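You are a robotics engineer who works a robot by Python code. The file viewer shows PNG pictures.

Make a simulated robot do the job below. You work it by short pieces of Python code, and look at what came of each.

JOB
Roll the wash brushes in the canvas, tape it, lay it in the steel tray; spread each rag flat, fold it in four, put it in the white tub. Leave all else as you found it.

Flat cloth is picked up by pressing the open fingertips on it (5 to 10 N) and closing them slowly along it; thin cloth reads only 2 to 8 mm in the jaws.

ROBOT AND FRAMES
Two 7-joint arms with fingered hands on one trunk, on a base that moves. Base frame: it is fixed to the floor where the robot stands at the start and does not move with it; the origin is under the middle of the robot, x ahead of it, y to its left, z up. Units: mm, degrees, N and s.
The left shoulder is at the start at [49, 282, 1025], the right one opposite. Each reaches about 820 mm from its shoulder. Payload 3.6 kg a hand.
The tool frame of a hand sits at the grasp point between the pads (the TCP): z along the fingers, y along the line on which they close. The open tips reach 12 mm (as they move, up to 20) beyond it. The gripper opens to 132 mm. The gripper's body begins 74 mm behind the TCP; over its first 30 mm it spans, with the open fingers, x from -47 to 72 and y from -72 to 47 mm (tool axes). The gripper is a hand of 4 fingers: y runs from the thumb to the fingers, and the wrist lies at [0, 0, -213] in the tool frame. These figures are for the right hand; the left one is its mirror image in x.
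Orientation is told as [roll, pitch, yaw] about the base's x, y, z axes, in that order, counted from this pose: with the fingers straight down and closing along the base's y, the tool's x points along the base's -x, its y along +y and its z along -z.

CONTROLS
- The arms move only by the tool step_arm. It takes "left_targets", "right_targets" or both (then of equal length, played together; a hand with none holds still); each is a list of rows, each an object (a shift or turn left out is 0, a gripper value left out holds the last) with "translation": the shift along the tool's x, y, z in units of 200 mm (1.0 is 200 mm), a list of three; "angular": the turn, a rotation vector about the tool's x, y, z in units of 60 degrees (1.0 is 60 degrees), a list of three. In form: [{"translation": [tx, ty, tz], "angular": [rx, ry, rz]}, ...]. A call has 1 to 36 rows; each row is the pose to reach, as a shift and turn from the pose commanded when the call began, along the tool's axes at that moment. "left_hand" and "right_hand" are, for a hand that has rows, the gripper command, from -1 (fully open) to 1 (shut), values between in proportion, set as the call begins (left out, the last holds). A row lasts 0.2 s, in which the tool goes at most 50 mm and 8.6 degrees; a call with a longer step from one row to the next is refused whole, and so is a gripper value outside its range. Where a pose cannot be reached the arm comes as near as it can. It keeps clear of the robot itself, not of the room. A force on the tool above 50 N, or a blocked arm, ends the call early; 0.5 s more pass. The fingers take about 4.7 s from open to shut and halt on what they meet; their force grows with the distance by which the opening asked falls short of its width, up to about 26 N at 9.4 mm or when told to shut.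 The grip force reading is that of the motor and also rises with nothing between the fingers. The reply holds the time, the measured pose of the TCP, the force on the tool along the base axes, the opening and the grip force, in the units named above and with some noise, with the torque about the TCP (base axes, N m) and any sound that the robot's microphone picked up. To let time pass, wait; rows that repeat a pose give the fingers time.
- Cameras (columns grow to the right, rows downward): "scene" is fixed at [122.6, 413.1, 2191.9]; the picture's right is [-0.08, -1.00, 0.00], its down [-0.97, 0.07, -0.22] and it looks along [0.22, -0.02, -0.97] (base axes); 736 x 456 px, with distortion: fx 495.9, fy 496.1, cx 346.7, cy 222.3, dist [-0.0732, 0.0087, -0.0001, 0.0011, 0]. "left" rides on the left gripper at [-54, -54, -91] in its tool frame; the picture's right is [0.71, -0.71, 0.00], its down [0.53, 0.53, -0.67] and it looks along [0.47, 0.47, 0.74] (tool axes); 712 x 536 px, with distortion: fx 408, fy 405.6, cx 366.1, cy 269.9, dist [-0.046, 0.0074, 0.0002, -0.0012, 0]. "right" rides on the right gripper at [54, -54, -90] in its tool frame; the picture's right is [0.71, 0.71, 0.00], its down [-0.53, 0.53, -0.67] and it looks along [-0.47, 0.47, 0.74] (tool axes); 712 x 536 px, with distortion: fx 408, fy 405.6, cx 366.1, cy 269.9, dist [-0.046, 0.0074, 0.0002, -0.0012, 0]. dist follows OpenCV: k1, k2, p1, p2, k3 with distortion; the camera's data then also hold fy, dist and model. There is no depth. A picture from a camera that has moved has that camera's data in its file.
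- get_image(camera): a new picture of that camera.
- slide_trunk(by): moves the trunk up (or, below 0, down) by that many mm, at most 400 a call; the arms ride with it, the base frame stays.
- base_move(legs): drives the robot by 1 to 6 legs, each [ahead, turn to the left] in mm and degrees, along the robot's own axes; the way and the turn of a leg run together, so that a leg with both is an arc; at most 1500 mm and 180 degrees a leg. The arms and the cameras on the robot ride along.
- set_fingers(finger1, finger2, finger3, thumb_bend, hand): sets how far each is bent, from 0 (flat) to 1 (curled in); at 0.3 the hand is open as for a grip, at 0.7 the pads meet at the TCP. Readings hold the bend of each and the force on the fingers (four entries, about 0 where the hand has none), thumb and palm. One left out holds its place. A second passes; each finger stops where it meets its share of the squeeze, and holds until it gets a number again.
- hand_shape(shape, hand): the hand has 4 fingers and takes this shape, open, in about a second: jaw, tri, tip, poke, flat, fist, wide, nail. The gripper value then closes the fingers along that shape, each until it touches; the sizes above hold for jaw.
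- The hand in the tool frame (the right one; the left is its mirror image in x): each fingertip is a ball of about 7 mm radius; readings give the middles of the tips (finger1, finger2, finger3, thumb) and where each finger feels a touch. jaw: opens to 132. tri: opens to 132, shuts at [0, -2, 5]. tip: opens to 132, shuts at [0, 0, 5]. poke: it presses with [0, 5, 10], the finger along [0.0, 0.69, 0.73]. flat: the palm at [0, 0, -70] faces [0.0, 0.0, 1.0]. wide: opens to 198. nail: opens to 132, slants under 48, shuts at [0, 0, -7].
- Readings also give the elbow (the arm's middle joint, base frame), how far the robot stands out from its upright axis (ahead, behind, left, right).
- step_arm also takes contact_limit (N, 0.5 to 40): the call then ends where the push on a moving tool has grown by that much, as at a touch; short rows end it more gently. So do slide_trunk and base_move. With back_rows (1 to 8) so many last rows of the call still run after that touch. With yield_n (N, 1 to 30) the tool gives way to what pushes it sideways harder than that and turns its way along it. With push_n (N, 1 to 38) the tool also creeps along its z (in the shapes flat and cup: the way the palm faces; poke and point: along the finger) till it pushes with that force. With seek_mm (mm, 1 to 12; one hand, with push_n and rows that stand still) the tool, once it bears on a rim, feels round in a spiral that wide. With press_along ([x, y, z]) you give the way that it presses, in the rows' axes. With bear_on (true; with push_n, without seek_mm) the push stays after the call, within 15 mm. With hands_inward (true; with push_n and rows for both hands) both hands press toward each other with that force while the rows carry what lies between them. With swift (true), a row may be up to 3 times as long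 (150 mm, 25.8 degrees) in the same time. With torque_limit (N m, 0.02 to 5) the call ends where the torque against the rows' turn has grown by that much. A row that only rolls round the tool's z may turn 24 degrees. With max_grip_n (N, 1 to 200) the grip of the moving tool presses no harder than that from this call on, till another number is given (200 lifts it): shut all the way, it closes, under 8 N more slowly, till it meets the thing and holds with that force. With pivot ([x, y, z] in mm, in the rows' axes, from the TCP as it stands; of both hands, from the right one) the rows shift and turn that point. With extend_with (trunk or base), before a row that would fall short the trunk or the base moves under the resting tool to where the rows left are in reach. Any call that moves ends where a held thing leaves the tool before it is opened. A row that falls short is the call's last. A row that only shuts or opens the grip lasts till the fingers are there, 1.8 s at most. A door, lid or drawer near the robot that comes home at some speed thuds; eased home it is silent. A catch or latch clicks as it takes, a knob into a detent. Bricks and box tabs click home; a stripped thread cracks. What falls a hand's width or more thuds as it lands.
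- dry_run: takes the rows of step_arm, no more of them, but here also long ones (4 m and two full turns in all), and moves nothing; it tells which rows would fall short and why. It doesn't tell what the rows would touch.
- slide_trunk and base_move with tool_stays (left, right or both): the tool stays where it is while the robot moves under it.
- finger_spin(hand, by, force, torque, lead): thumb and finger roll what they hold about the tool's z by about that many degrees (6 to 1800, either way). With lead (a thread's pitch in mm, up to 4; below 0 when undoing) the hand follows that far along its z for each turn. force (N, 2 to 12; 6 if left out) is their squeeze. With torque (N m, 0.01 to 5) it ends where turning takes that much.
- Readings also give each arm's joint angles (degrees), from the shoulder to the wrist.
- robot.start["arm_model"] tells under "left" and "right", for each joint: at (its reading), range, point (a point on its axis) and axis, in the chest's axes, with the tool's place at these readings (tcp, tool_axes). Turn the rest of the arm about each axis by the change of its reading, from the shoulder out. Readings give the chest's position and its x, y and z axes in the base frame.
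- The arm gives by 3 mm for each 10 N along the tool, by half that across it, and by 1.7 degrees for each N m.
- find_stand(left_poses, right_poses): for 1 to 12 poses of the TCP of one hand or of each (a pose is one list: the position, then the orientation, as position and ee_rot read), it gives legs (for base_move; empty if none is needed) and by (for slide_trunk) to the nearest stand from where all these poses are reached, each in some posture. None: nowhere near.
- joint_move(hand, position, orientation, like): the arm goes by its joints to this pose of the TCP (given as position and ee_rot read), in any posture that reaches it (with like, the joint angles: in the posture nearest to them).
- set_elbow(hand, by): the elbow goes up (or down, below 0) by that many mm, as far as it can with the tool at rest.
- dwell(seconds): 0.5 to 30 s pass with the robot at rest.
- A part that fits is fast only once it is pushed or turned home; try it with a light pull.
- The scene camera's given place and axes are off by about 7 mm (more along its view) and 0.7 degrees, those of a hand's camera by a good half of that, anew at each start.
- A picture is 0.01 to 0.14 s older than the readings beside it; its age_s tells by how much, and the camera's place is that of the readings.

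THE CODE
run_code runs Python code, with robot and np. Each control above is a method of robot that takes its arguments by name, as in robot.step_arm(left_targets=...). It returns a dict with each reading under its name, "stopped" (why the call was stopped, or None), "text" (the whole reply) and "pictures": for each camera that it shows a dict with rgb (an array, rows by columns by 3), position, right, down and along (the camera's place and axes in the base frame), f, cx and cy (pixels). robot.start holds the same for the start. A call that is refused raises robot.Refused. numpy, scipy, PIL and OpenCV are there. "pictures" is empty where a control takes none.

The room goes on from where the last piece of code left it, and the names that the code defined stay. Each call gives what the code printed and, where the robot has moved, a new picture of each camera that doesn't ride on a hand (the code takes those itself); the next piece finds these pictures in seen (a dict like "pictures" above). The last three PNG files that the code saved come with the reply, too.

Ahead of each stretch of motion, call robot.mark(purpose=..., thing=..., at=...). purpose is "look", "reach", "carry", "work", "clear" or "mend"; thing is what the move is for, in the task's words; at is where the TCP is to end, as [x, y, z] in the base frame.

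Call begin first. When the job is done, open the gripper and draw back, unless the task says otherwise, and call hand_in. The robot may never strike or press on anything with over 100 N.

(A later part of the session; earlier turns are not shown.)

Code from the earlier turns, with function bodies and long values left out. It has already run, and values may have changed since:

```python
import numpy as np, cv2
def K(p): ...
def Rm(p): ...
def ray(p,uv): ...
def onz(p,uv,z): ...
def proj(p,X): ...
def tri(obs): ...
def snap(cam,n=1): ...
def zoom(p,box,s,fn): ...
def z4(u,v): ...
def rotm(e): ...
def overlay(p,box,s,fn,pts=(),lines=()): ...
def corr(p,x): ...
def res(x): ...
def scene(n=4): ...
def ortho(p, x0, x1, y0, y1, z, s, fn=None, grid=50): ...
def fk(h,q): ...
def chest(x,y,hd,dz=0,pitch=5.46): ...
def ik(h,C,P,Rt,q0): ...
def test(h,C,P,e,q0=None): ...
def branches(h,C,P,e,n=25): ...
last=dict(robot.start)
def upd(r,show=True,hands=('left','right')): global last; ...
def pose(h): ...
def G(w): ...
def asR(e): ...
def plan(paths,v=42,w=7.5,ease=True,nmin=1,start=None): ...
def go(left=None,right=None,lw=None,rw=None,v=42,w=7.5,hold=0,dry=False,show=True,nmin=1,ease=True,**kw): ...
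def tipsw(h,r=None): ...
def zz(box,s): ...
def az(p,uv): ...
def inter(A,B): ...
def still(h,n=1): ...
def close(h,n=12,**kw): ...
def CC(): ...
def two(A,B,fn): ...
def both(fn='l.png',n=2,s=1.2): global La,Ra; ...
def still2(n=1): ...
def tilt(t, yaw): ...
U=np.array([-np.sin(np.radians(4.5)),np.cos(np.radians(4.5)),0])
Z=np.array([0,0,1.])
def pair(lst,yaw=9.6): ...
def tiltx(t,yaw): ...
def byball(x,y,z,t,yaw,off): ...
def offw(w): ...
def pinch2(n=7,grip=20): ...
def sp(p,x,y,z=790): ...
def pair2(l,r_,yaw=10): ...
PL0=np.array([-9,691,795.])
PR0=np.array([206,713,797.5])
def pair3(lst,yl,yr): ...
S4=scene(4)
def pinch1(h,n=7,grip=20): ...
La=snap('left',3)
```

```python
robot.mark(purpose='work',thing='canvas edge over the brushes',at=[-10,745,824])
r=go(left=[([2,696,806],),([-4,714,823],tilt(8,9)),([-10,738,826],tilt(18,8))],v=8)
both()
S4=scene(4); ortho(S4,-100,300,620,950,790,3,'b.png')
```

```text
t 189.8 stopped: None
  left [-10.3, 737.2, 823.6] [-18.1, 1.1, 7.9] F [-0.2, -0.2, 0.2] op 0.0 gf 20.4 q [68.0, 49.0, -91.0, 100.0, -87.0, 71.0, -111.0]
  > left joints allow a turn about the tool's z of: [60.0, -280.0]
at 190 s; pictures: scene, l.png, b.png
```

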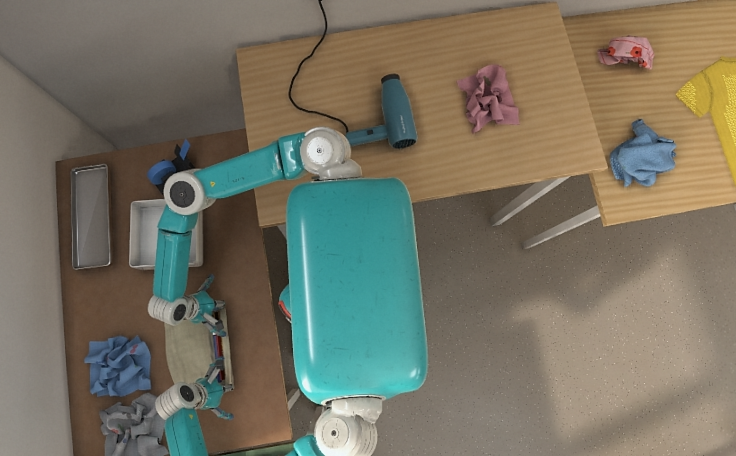

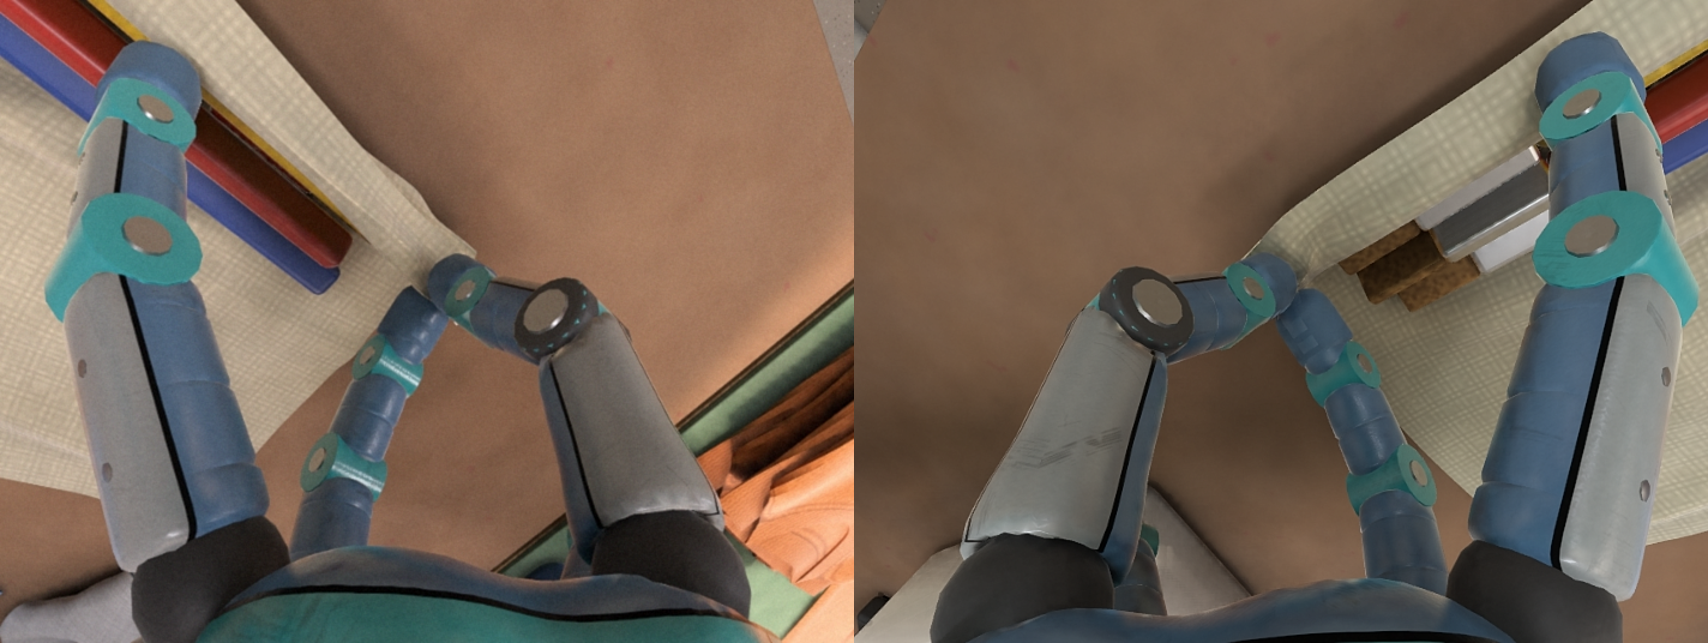

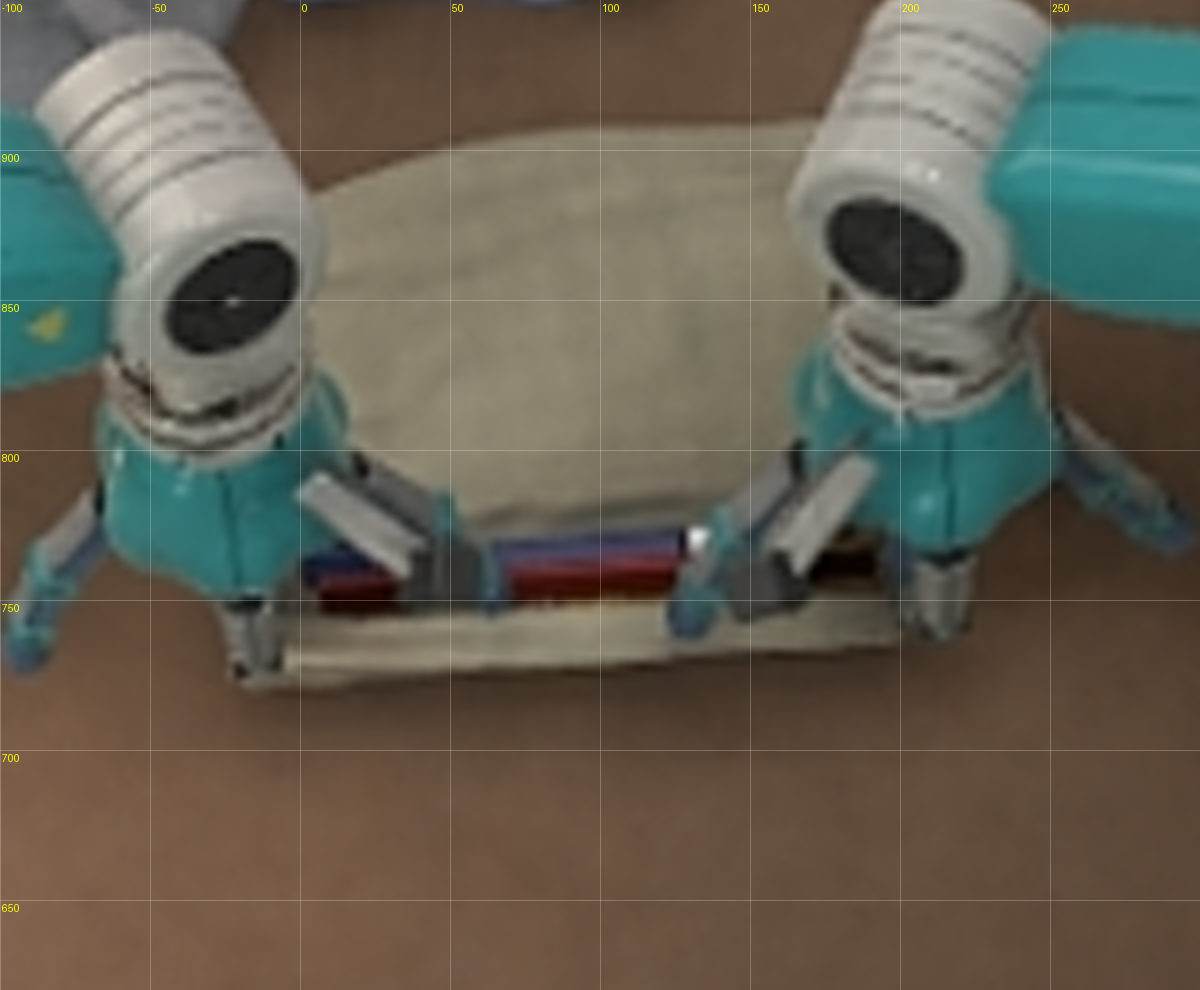

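```python
PL0=np.array([-10.3,738.5,795.]);PR0=np.array([202.6,758,797.5])
r=go(**pair3([(18,30,26),(34,23,33)],8,10),v=7,contact_limit=4)
both('a.png')
S4=scene(4); A=ortho(S4,-100,300,660,950,790,2.2)
robot.mark(purpose='clear',thing='canvas edge',at=[-15,800,850])
r=go(**pair3([(37,24,35),(42,25,35)],8,10),lw=12,rw=12,nmin=4)
r=go(**pair3([(55,30,28),(70,55,8)],8,10),v=12)
both()
S4=scene(4); two(A,ortho(S4,-100,300,660,950,790,2.2),'b.png')
```

```text
t 192.1 stopped: None
  left [-12.9, 772.3, 818.6] [-32.9, 1.9, 7.3] F [0.5, 0.2, 0.4] op 0.0 gf 19.5 q [67.0, 39.0, -88.0, 72.0, -72.0, 85.0, -130.0]
  right [200.5, 787.6, 822.6] [-31.3, 2.6, 9.3] F [-1.5, 0.0, 0.0] op 1.8 gf 19.8 q [77.0, -6.0, -92.0, 24.0, 113.0, -92.0, 31.0]
  > right hand out of reach, approached as far as the arm can: row 7 (row 7: the arm is stretched; short by 5.0 mm and 2.0 degrees)
  > left joints allow a turn about the tool's z of: [40.0, -330.0]
  > right joints allow a turn about the tool's z of: [140.0, -200.0]
t 193.7 stopped: None
  left [-13.0, 773.8, 817.5] [-34.2, 2.2, 7.3] F [-0.1, 0.1, 0.3] op 13.3 gf 0.0 q [67.0, 38.0, -88.0, 70.0, -71.0, 86.0, -132.0]
  right [200.7, 787.7, 822.6] [-31.3, 2.6, 9.3] F [-1.2, 0.0, -0.1] op 12.6 gf 0.0 q [77.0, -6.0, -92.0, 24.0, 113.0, -92.0, 31.0]
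  > right hand out of reach, approached as far as the arm can: row 2 (row 2: the arm is stretched; short by 3.0 mm and 2.0 degrees)
  > left joints allow a turn about the tool's z of: [40.0, -330.0]
  > right joints allow a turn about the tool's z of: [0.0, -200.0]
t 194.5 stopped: None
  left [-13.7, 779.0, 818.4] [-32.5, 1.9, 7.3] F [-0.1, -0.4, 0.2] op 12.2 gf 0.1 q [67.0, 38.0, -88.0, 71.0, -72.0, 85.0, -132.0]
  right [200.6, 787.7, 822.6] [-31.3, 2.6, 9.3] F [-1.2, 0.1, 0.0] op 12.2 gf 0.1 q [77.0, -6.0, -92.0, 24.0, 113.0, -92.0, 31.0]
  > right hand out of reach, approached as far as the arm can: row 1 (row 1: the arm would meet the robot's body; short by 7.0 mm and 1.0 degrees)
  > left joints allow a turn about the tool's z of: [40.0, -330.0]
  > right joints allow a turn about the tool's z of: [0.0, -200.0]
at 195 s; pictures: scene, a.png, l.png, b.png
```

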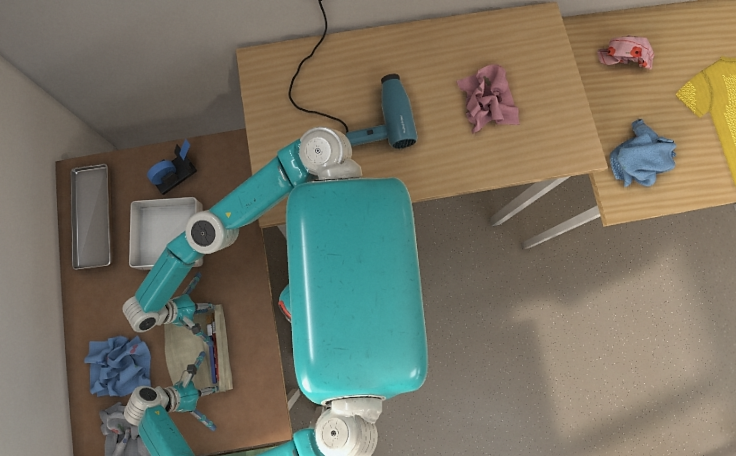

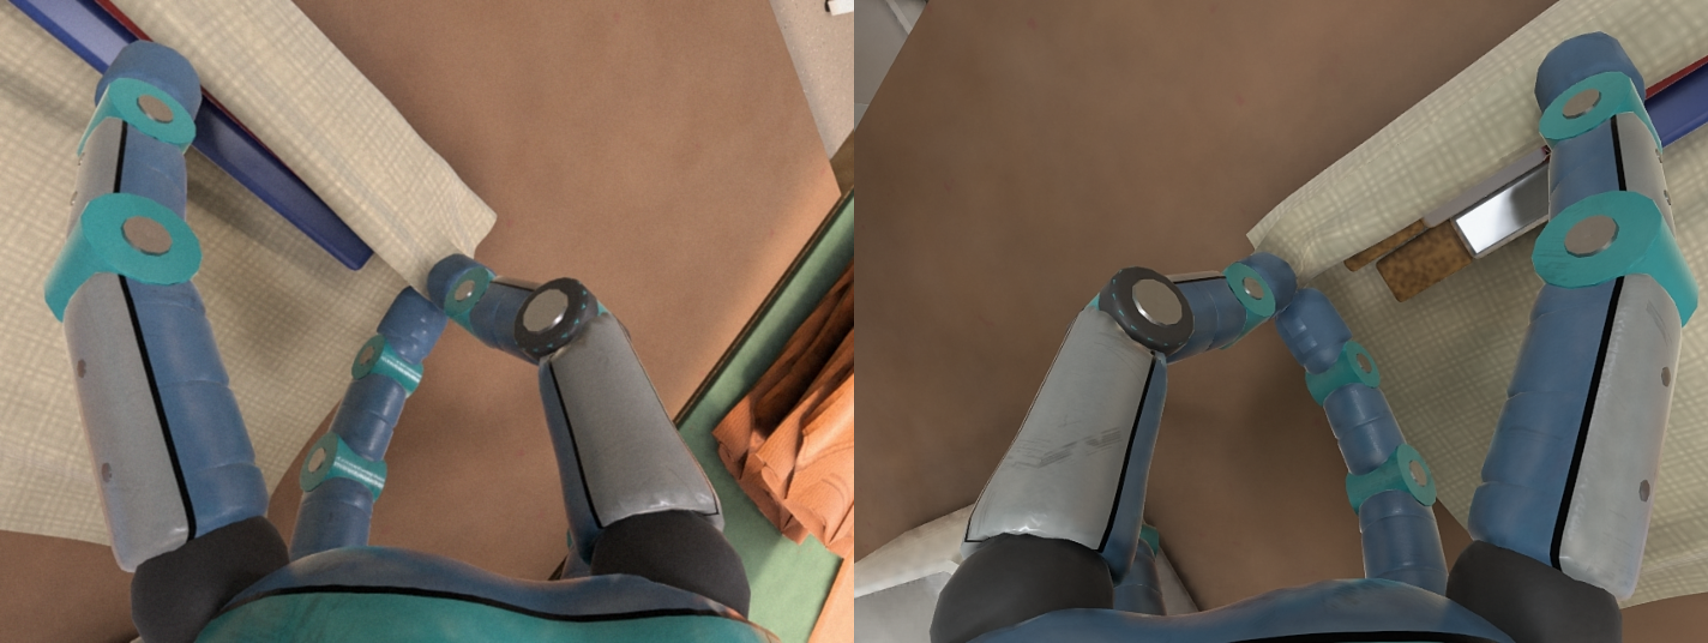

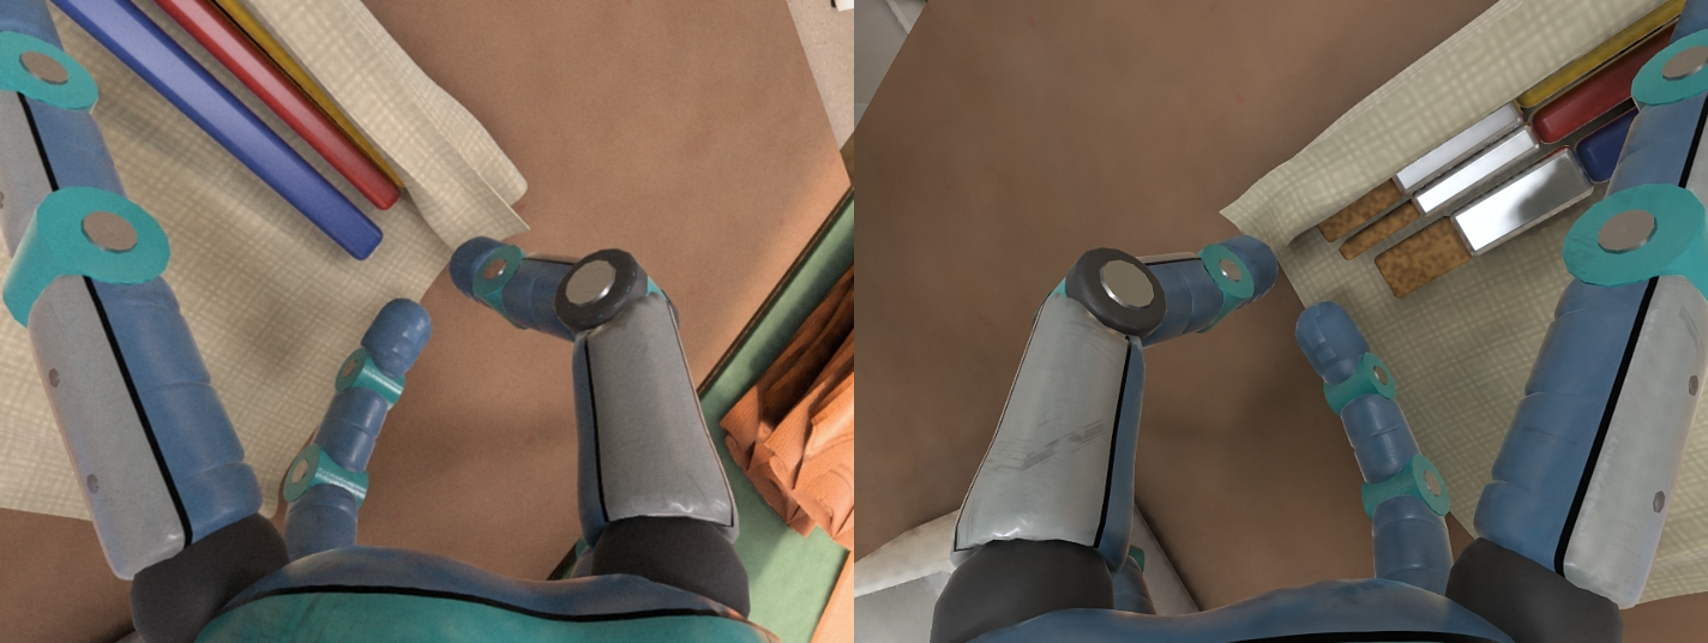

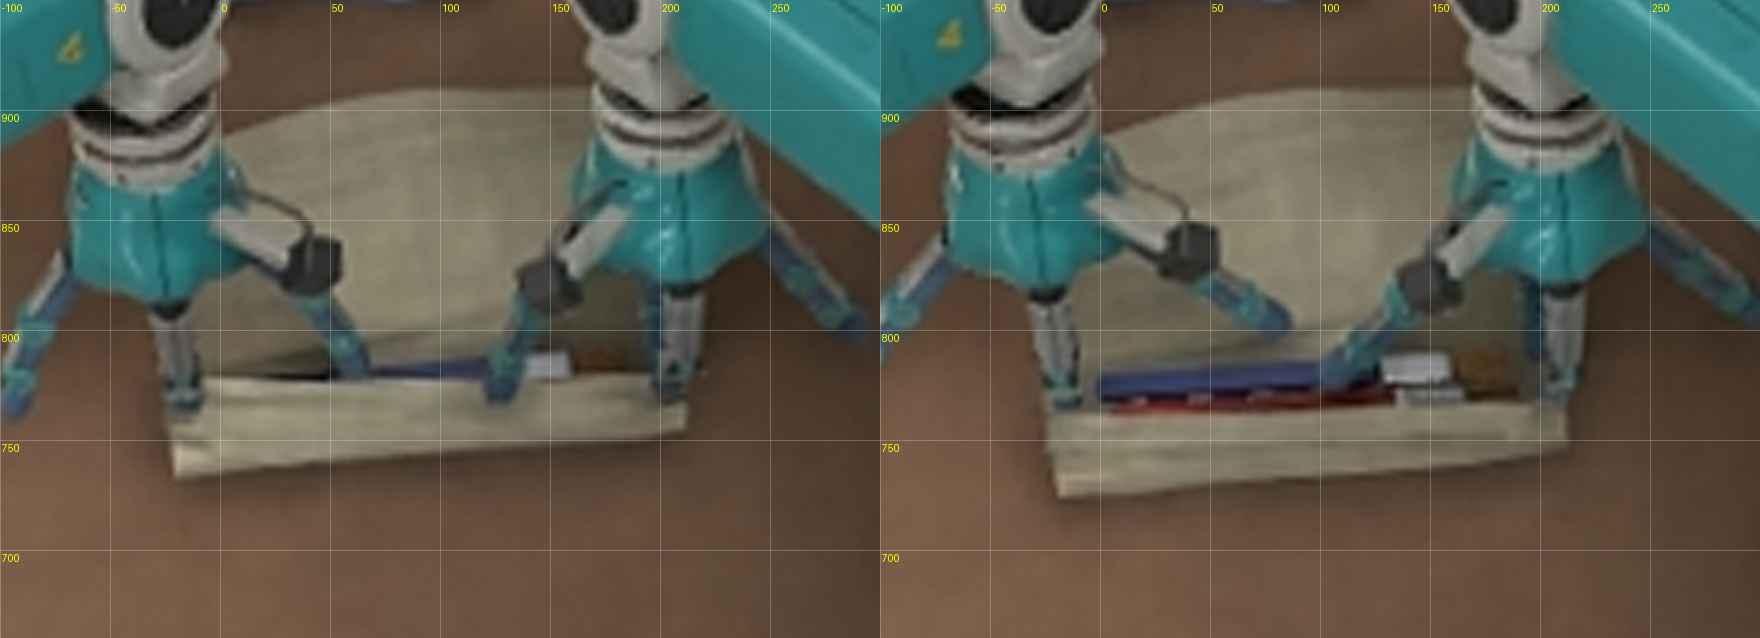

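```python
robot.mark(purpose='reach',thing='canvas flap',at=[95,745,830])
a=dict(left=[([-13,775,845],tilt(18,7)),([30,760,860],[0,0,5]),([95,748,850],[0,0,4.5])],right=[([200,775,850],tilt(15,8)),([260,730,900],[0,0,5]),([350,715,905],[0,0,5])])
go(**a,dry=True)
r=go(**a,v=30)
upd(robot.hand_shape(shape='jaw',hand='left'),show=False)
La=snap('left',3); overlay(La,(0,0,712,536),1.4,'l.png',tipsw('left'))
S4=scene(4); two(ortho(S4,-100,300,660,950,790,2.2),ortho(S4,250,600,720,1010,858,2.2),'b.png')
ortho(La,-40,230,700,830,795,6,'c.png',10)
```

```text
rows 8 every row is in reach
left fingertips at the last pose, as now bent (base frame): [[191.0, 756.0, 860.0], [94.0, 762.0, 845.0], [0.0, 741.0, 860.0], [97.0, 736.0, 846.0]]
right fingertips at the last pose, as now bent (base frame): [[256.0, 707.0, 913.0], [349.0, 728.0, 900.0], [445.0, 723.0, 912.0], [352.0, 702.0, 900.0]]
t 197.0 stopped: None
  left [95.4, 748.3, 850.7] [-0.2, -0.2, 5.0] F [0.0, 0.0, 0.5] op 12.2 gf 0.1 q [75.0, 37.0, -92.0, 108.0, -105.0, 70.0, -86.0]
  right [350.2, 714.6, 904.6] [-0.2, 0.3, 4.9] F [0.0, 0.1, 0.1] op 12.2 gf 0.0 q [93.0, 46.0, -106.0, 123.0, 82.0, -59.0, 90.0]
  > left joints allow a turn about the tool's z of: [90.0, -280.0]
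  > right joints allow a turn about the tool's z of: [80.0, -260.0]
at 198 s; pictures: scene, l.png, b.png, c.png
```

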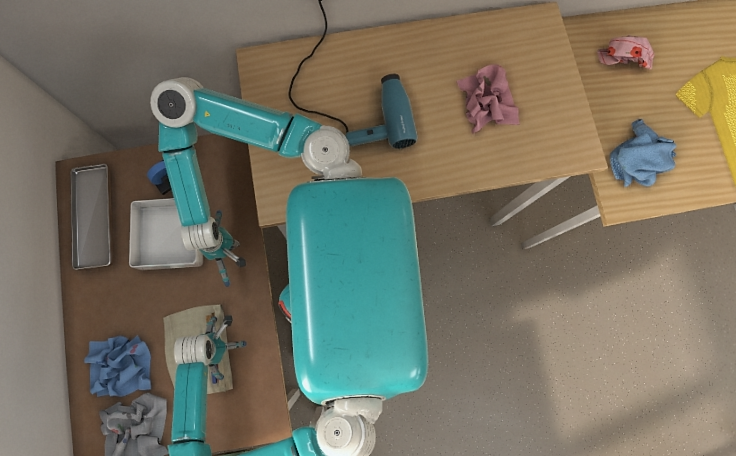

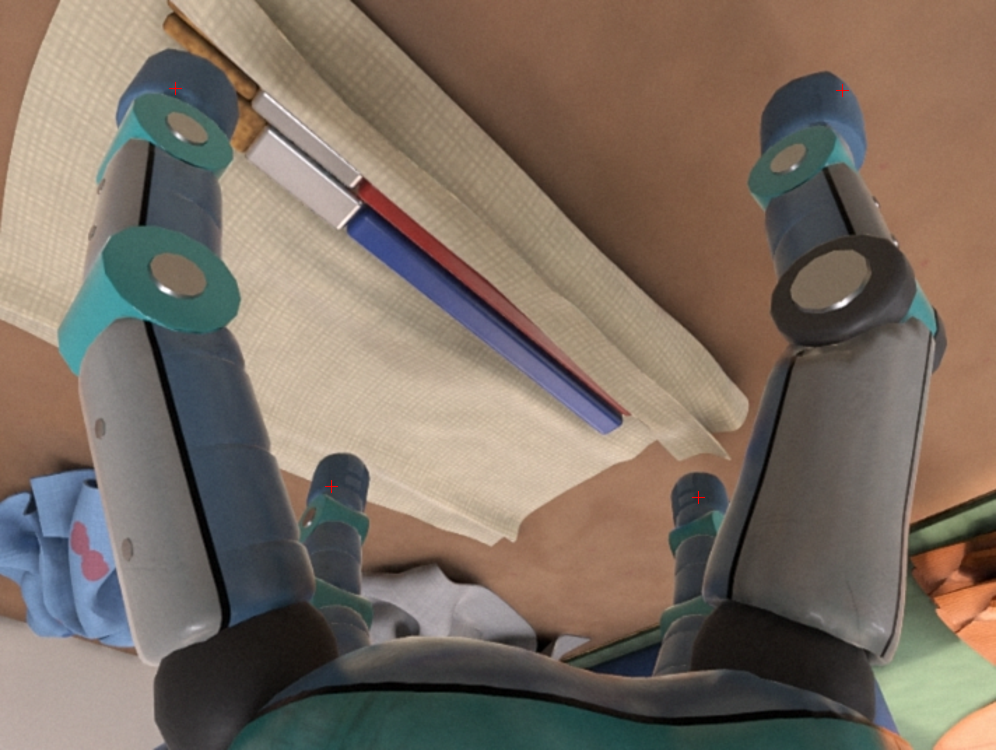

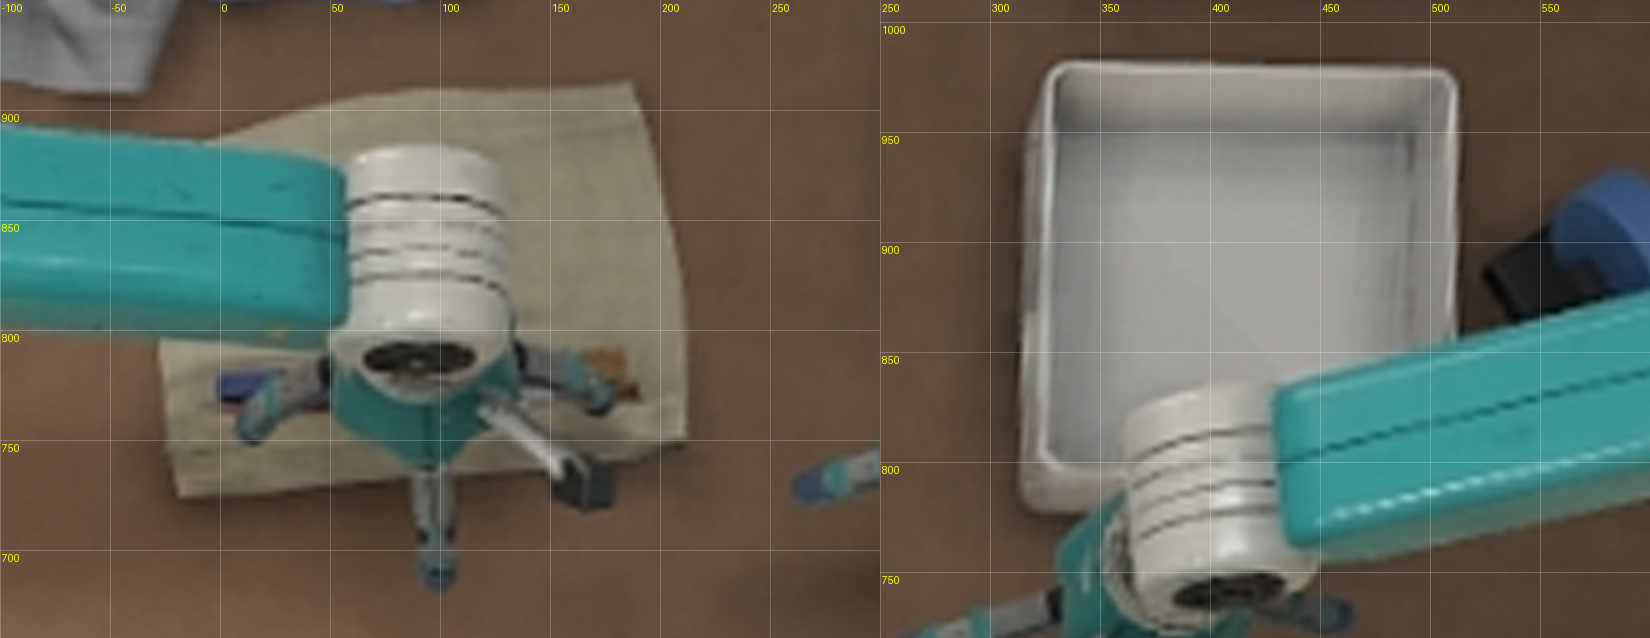

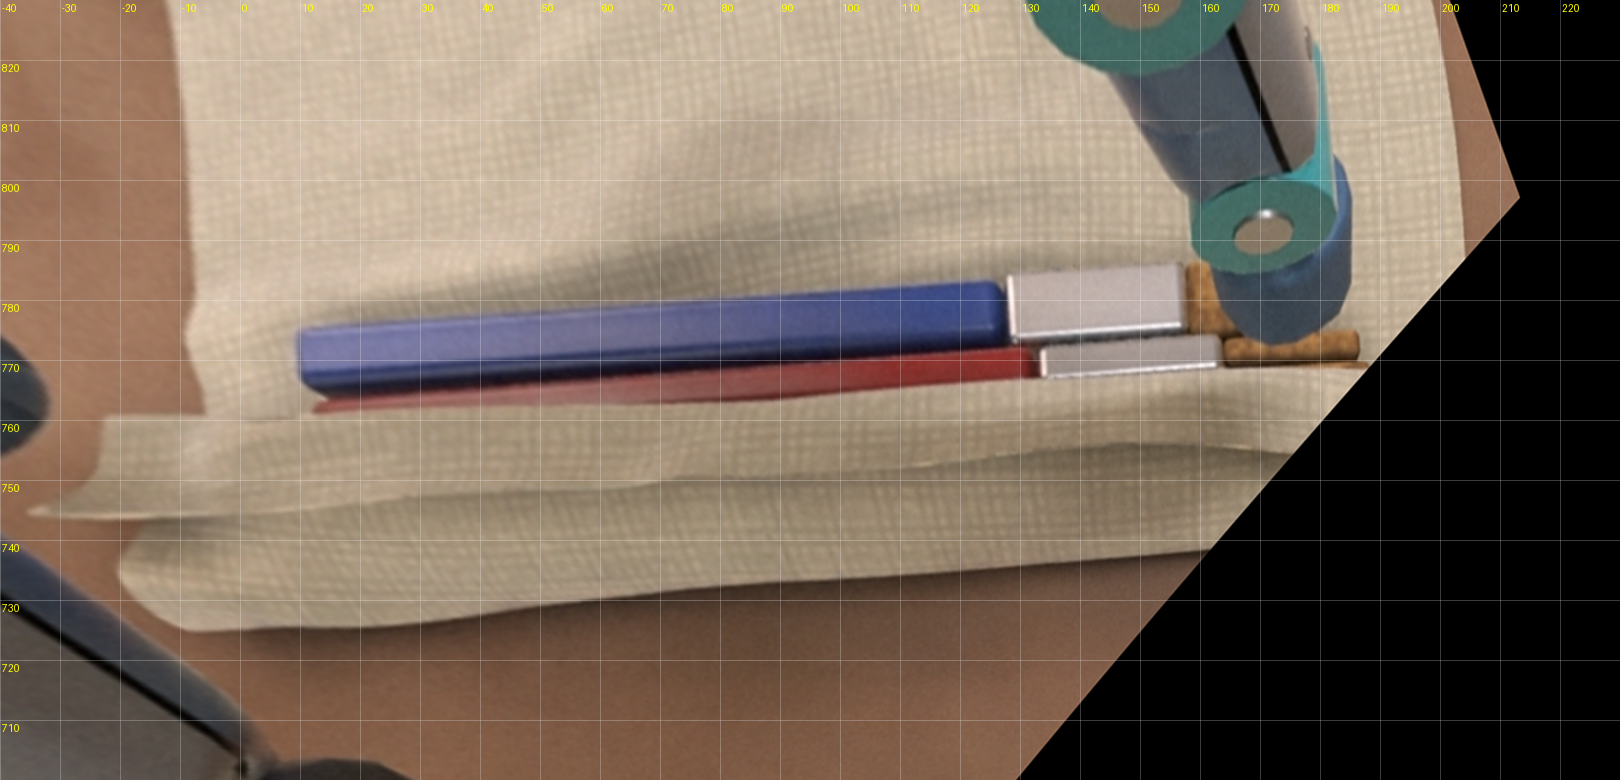

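```python
robot.mark(purpose='work',thing='canvas flap',at=[92,800,809])
r=go(left=[([96,733,825],[0,0,4]),([96,735,811],),([94,765,810.5],),([92,795,809],)],lw=112,v=9,contact_limit=5)
print(np.array(tipsw('left')))
La=snap('left',3); overlay(La,(0,0,712,536),1.4,'l.png',tipsw('left'))
S4=scene(4); ortho(S4,-100,300,660,950,790,3,'b.png')
```

```text
t 202.6 stopped: None
  left [92.0, 795.6, 808.8] [0.2, 0.2, 3.7] F [-0.2, -0.7, 0.4] op 110.6 gf 0.1 q [73.0, 33.0, -94.0, 93.0, -105.0, 66.0, -98.0]
  > left joints allow a turn about the tool's z of: [70.0, -310.0]
[[154.7 800.3 804. ]
 [ 87.3 858.3 804.3]
 [ 28.6 792.2 803.3]
 [ 96.4 733.  803.9]]
at 203 s; pictures: scene, l.png, b.png
```

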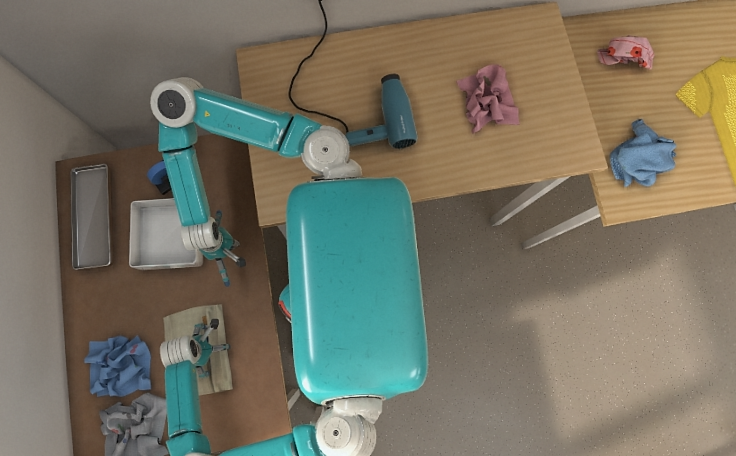

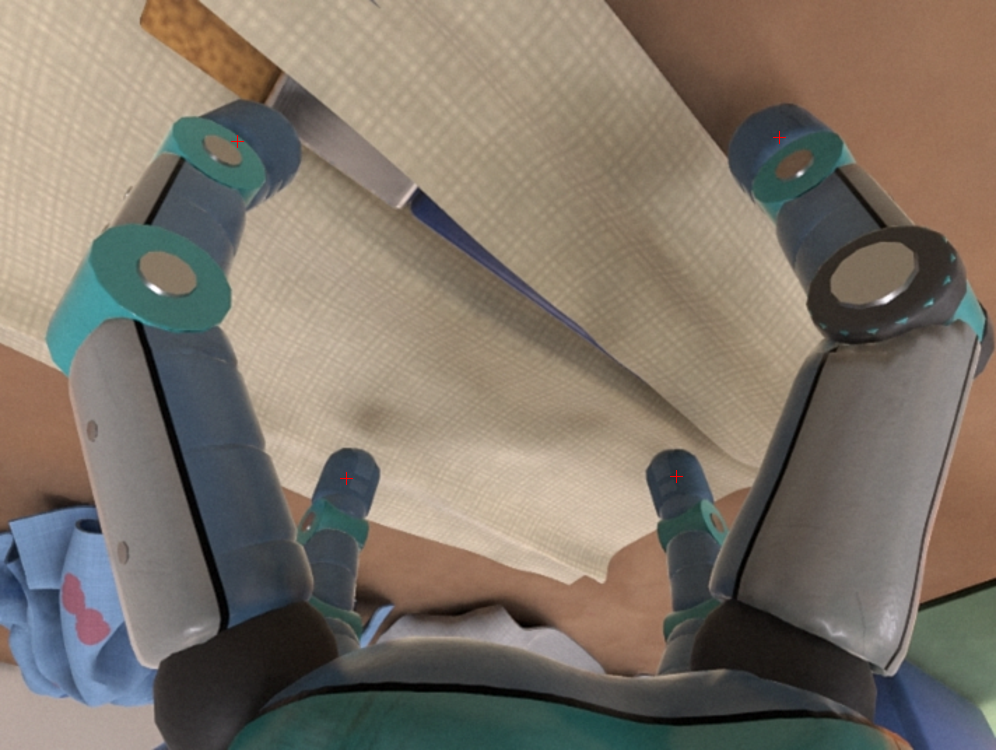

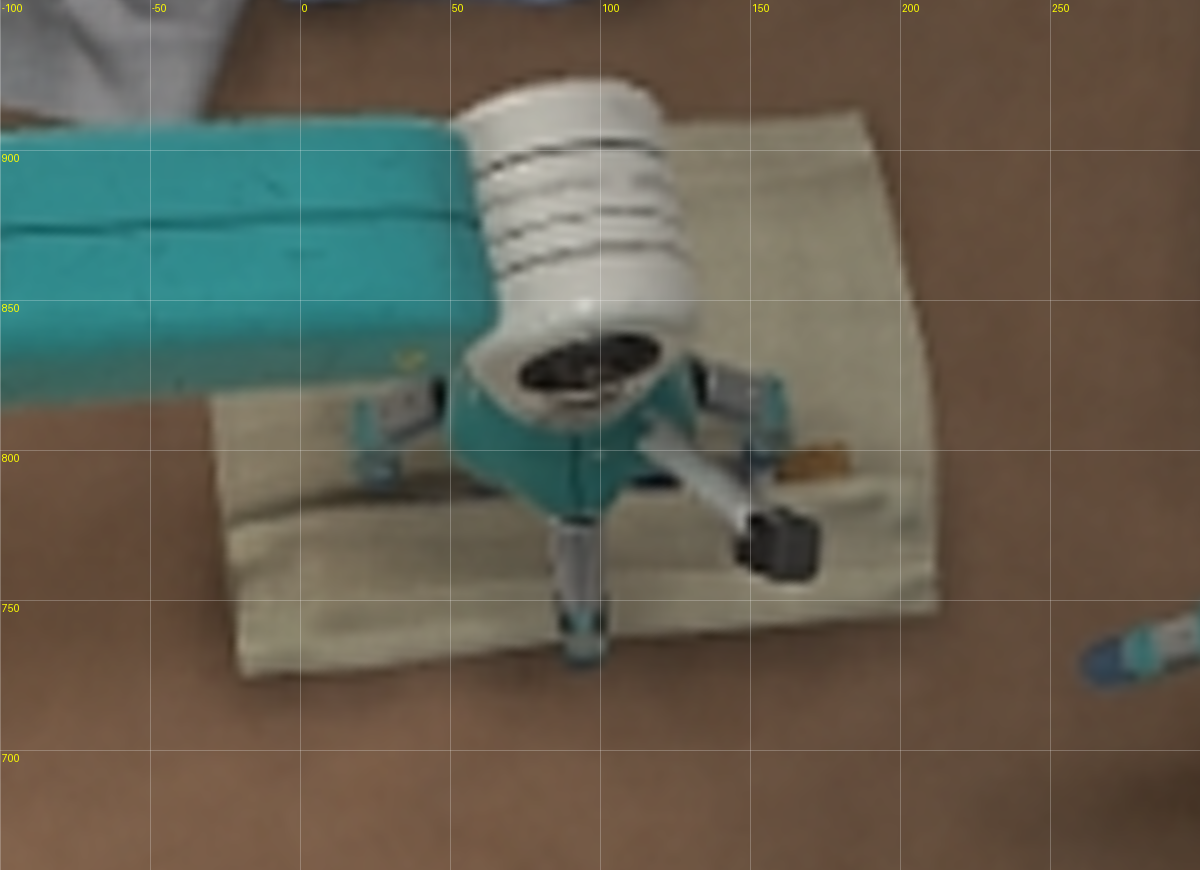

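```python
r=go(left=[([93,780,817],),([95,756,815],),([95,754,810],)],v=14)
r=upd(robot.step_arm(**still('left',4),push_n=3),hands=('left',))
P,Rr_=pose('left')
r=go(left=[(P+U*24,)],v=4,push_n=3,ease=False)
La=snap('left',3); overlay(La,(0,0,712,536),1.4,'l.png',tipsw('left'))
S4=scene(4); ortho(S4,-100,300,660,950,790,3,'b.png')
```

```text
t 203.9 stopped: None
  left [94.8, 753.9, 809.8] [0.1, 0.2, 3.7] F [-0.2, -0.2, 0.6] op 110.6 gf 0.0 q [72.0, 34.0, -95.0, 102.0, -109.0, 67.0, -89.0]
  > left joints allow a turn about the tool's z of: [90.0, -300.0]
t 204.9 stopped: None
  left [95.2, 753.2, 807.8] [0.1, 0.3, 3.6] F [-0.1, -0.4, 2.6] op 110.6 gf 0.1 q [72.0, 34.0, -95.0, 102.0, -109.0, 67.0, -89.0]
  > left joints allow a turn about the tool's z of: [90.0, -300.0]
t 206.6 stopped: None
  left [93.3, 777.6, 802.6] [0.1, 0.3, 3.7] F [-0.3, -0.9, 0.8] op 110.6 gf 0.0 q [72.0, 33.0, -94.0, 96.0, -107.0, 66.0, -94.0]
  > left joints allow a turn about the tool's z of: [80.0, -310.0]
at 207 s; pictures: scene, l.png, b.png
```

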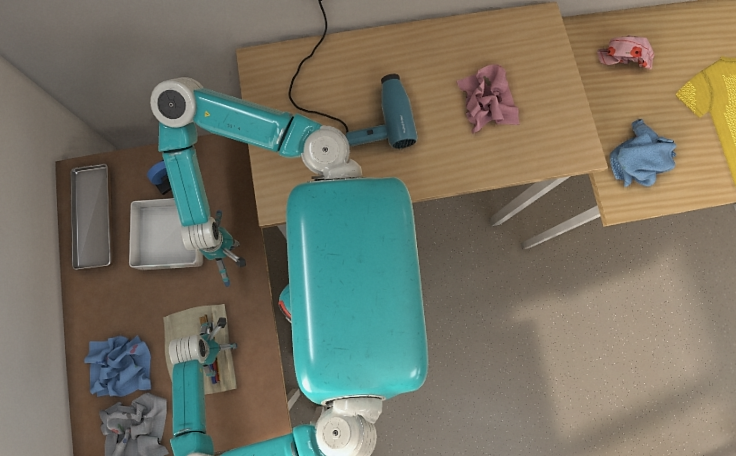

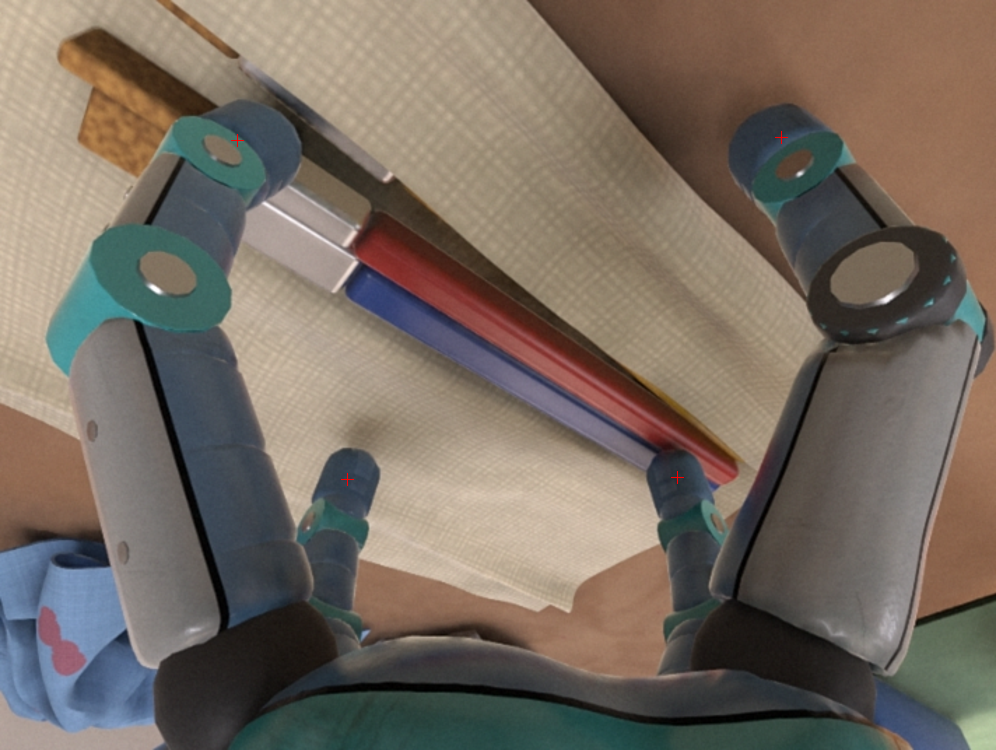

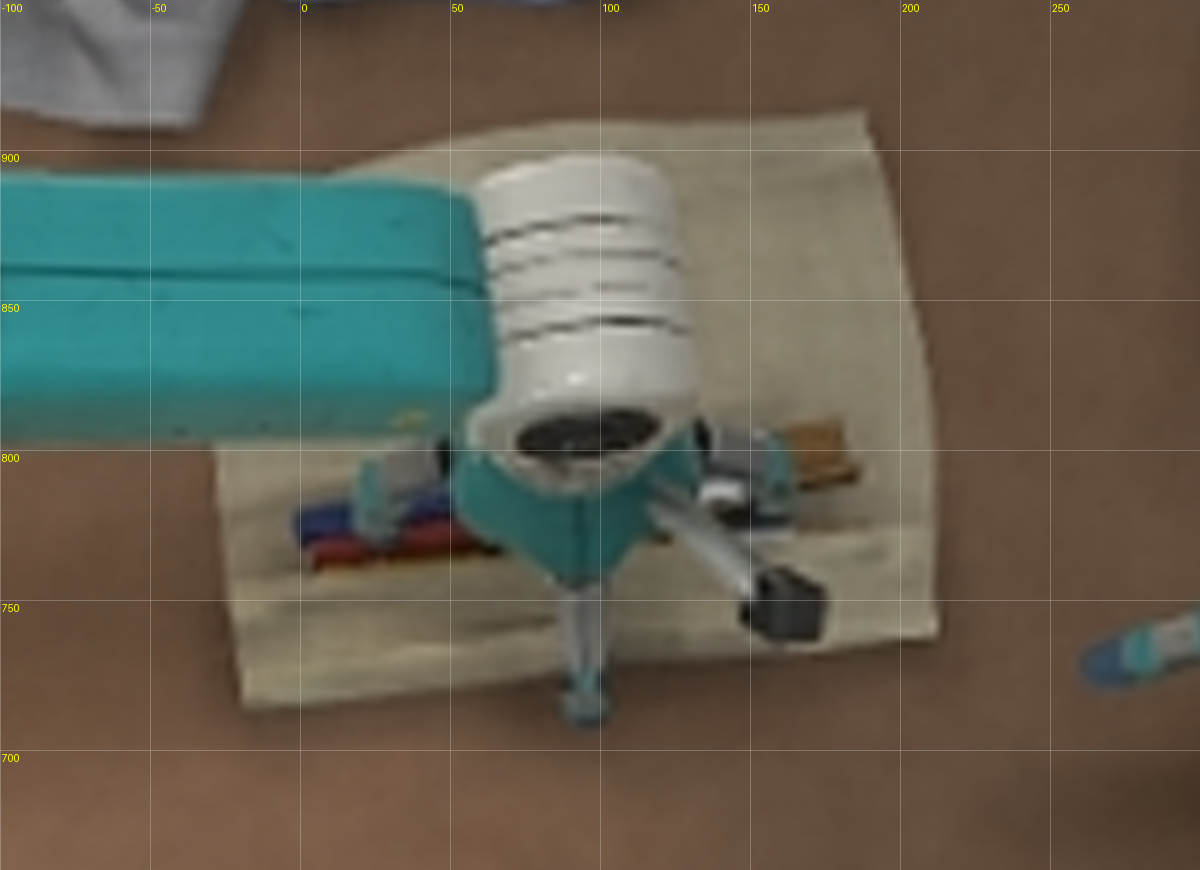

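```python
robot.mark(purpose='mend',thing='canvas flap',at=[95,747,806])
r=go(left=[([93,778,825],),([94,764,842],),([95.5,747,828],),([95.5,747,810],)],v=18)
La=snap('left',3); A=ortho(La,-40,230,700,830,795,4,None,10)
r=upd(robot.step_arm(**still('left',6),push_n=3),hands=('left',)); print(r['left_finger forces'],np.array(tipsw('left')))
La=snap('left',3); overlay(La,(0,0,712,536),1.4,'l.png',tipsw('left'))
A.save('c.png')
```

```text
t 208.3 stopped: None
  left [95.3, 746.6, 809.8] [0.1, 0.2, 3.7] F [0.1, -0.9, 0.6] op 110.9 gf 0.1 q [72.0, 34.0, -95.0, 104.0, -110.0, 67.0, -88.0]
  > left joints allow a turn about the tool's z of: [90.0, -300.0]
t 209.8 stopped: None
  left [94.9, 746.9, 804.8] [0.1, 0.2, 3.7] F [-0.4, -0.4, 0.3] op 110.9 gf 0.3 q [71.0, 34.0, -95.0, 103.0, -110.0, 67.0, -88.0]
  > left joints allow a turn about the tool's z of: [90.0, -300.0]
[0.1, 0.0, 0.0, 0.1, 0.1, 0.1] [[157.6 751.6 800. ]
 [ 90.2 809.6 800.2]
 [ 31.5 743.5 799.3]
 [ 99.3 684.3 800. ]]
at 210 s; pictures: scene, l.png, c.png
```

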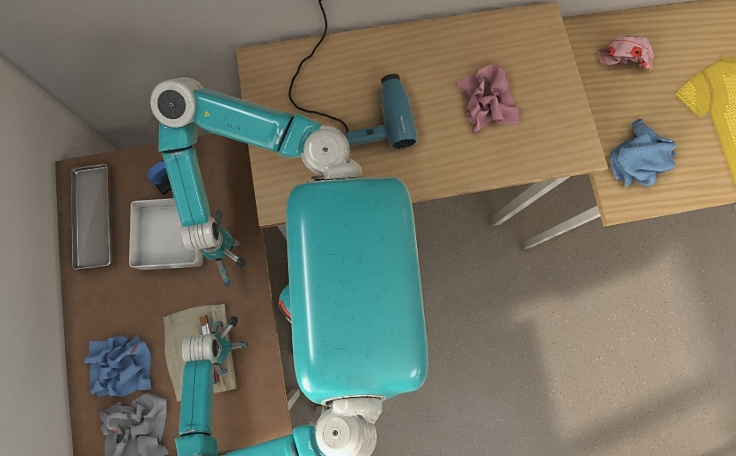

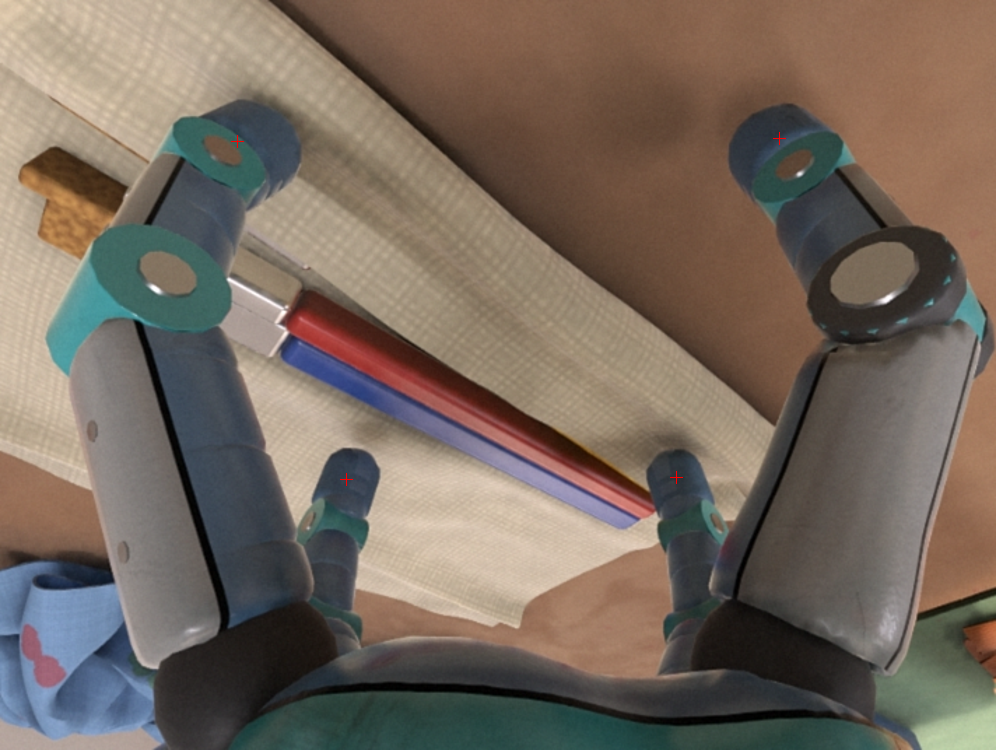

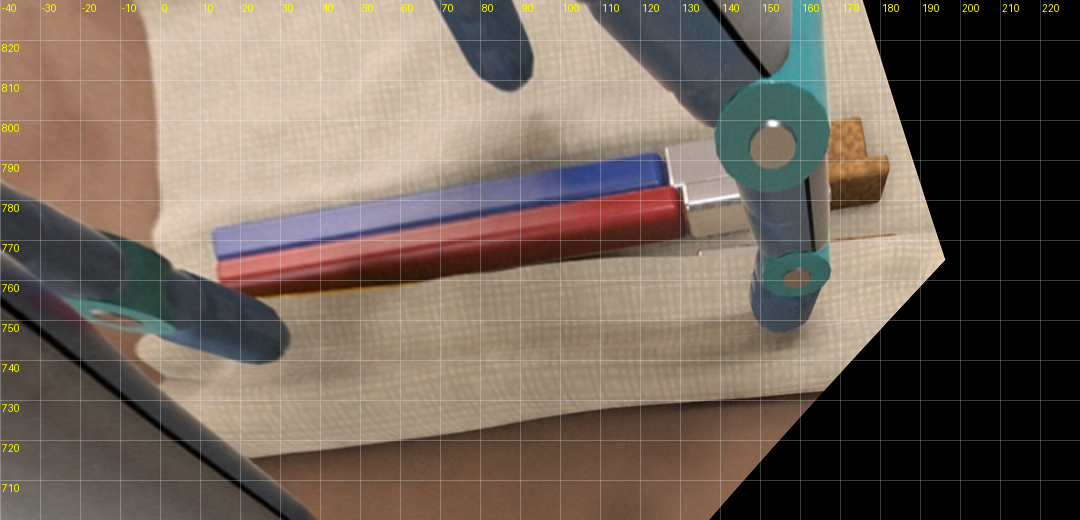

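```python
S=scene(4)
ortho(S,-260,560,560,1260,790,1.6,'s.png')
both('l.png')
ortho(La,-80,260,660,960,792,3,'o.png',grid=20)
print(last['text'])
```

```text
time: 209.8
left_position: [94.9, 746.9, 804.8]
left_ee_rot: [0.1, 0.2, 3.7]
left_wrist_force: [-0.4, -0.4, 0.3]
left_mean force: [-0.21, -0.18, 0.47]
left_wrist_torque: [0.07, -0.06, 0.0]
left_opening: 110.9
left_gripper_force: 0.3
left_shape: jaw
left_bend: [0.36, 0.36, 0.36, 0.37]
left_finger forces: [0.1, 0.0, 0.0, 0.1, 0.1, 0.1]
left_fingertips: [[-62.9, 0.6, 4.6], [0.6, 62.9, 4.7], [63.5, 0.7, 5.7], [-0.4, -62.8, 4.7]]
left_joint angles: [71.4, 33.9, -95.3, 102.9, -110.2, 66.9, -87.8]
left_elbow: [-164.0, 711.1, 1142.9]
right_position: [350.1, 714.7, 904.6]
right_ee_rot: [-0.2, 0.2, 4.9]
right_wrist_force: [0.0, 0.1, 0.1]
right_mean force: [-0.09, 0.11, 0.11]
right_wrist_torque: [-0.02, 0.0, 0.0]
right_opening: 12.2
right_gripper_force: 0.0
right_shape: tip
right_bend: [0.06, 0.66, 0.06, 0.66]
right_finger forces: [0.1, 0.1, 0.1, 0.1, 0.1, 0.0]
right_fingertips: [[94.8, 0.6, -7.8], [0.2, 12.2, 4.8], [-94.9, -0.1, -7.7], [-0.3, -13.1, 4.9]]
right_joint angles: [93.1, 45.8, -106.5, 122.7, 82.0, -58.7, 90.2]
right_elbow: [596.9, 708.0, 1272.2]
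left joints allow a turn about the tool's z of: [90.0, -300.0]
trunk travel left (down, up): [-487.0, 189.0]
robot x, y, heading: [202.8, 379.7, 89.9]
stands out: [450.0, 250.0, 430.0, 460.0]
chest position: [202.0, 382.6, 1209.9]
chest axes: [[0.0038, 0.9999, -0.0133], [-1.0, 0.0038, 0.0], [0.0001, 0.0133, 0.9999]]
at 210 s; pictures: s.png, l.png, o.png
```

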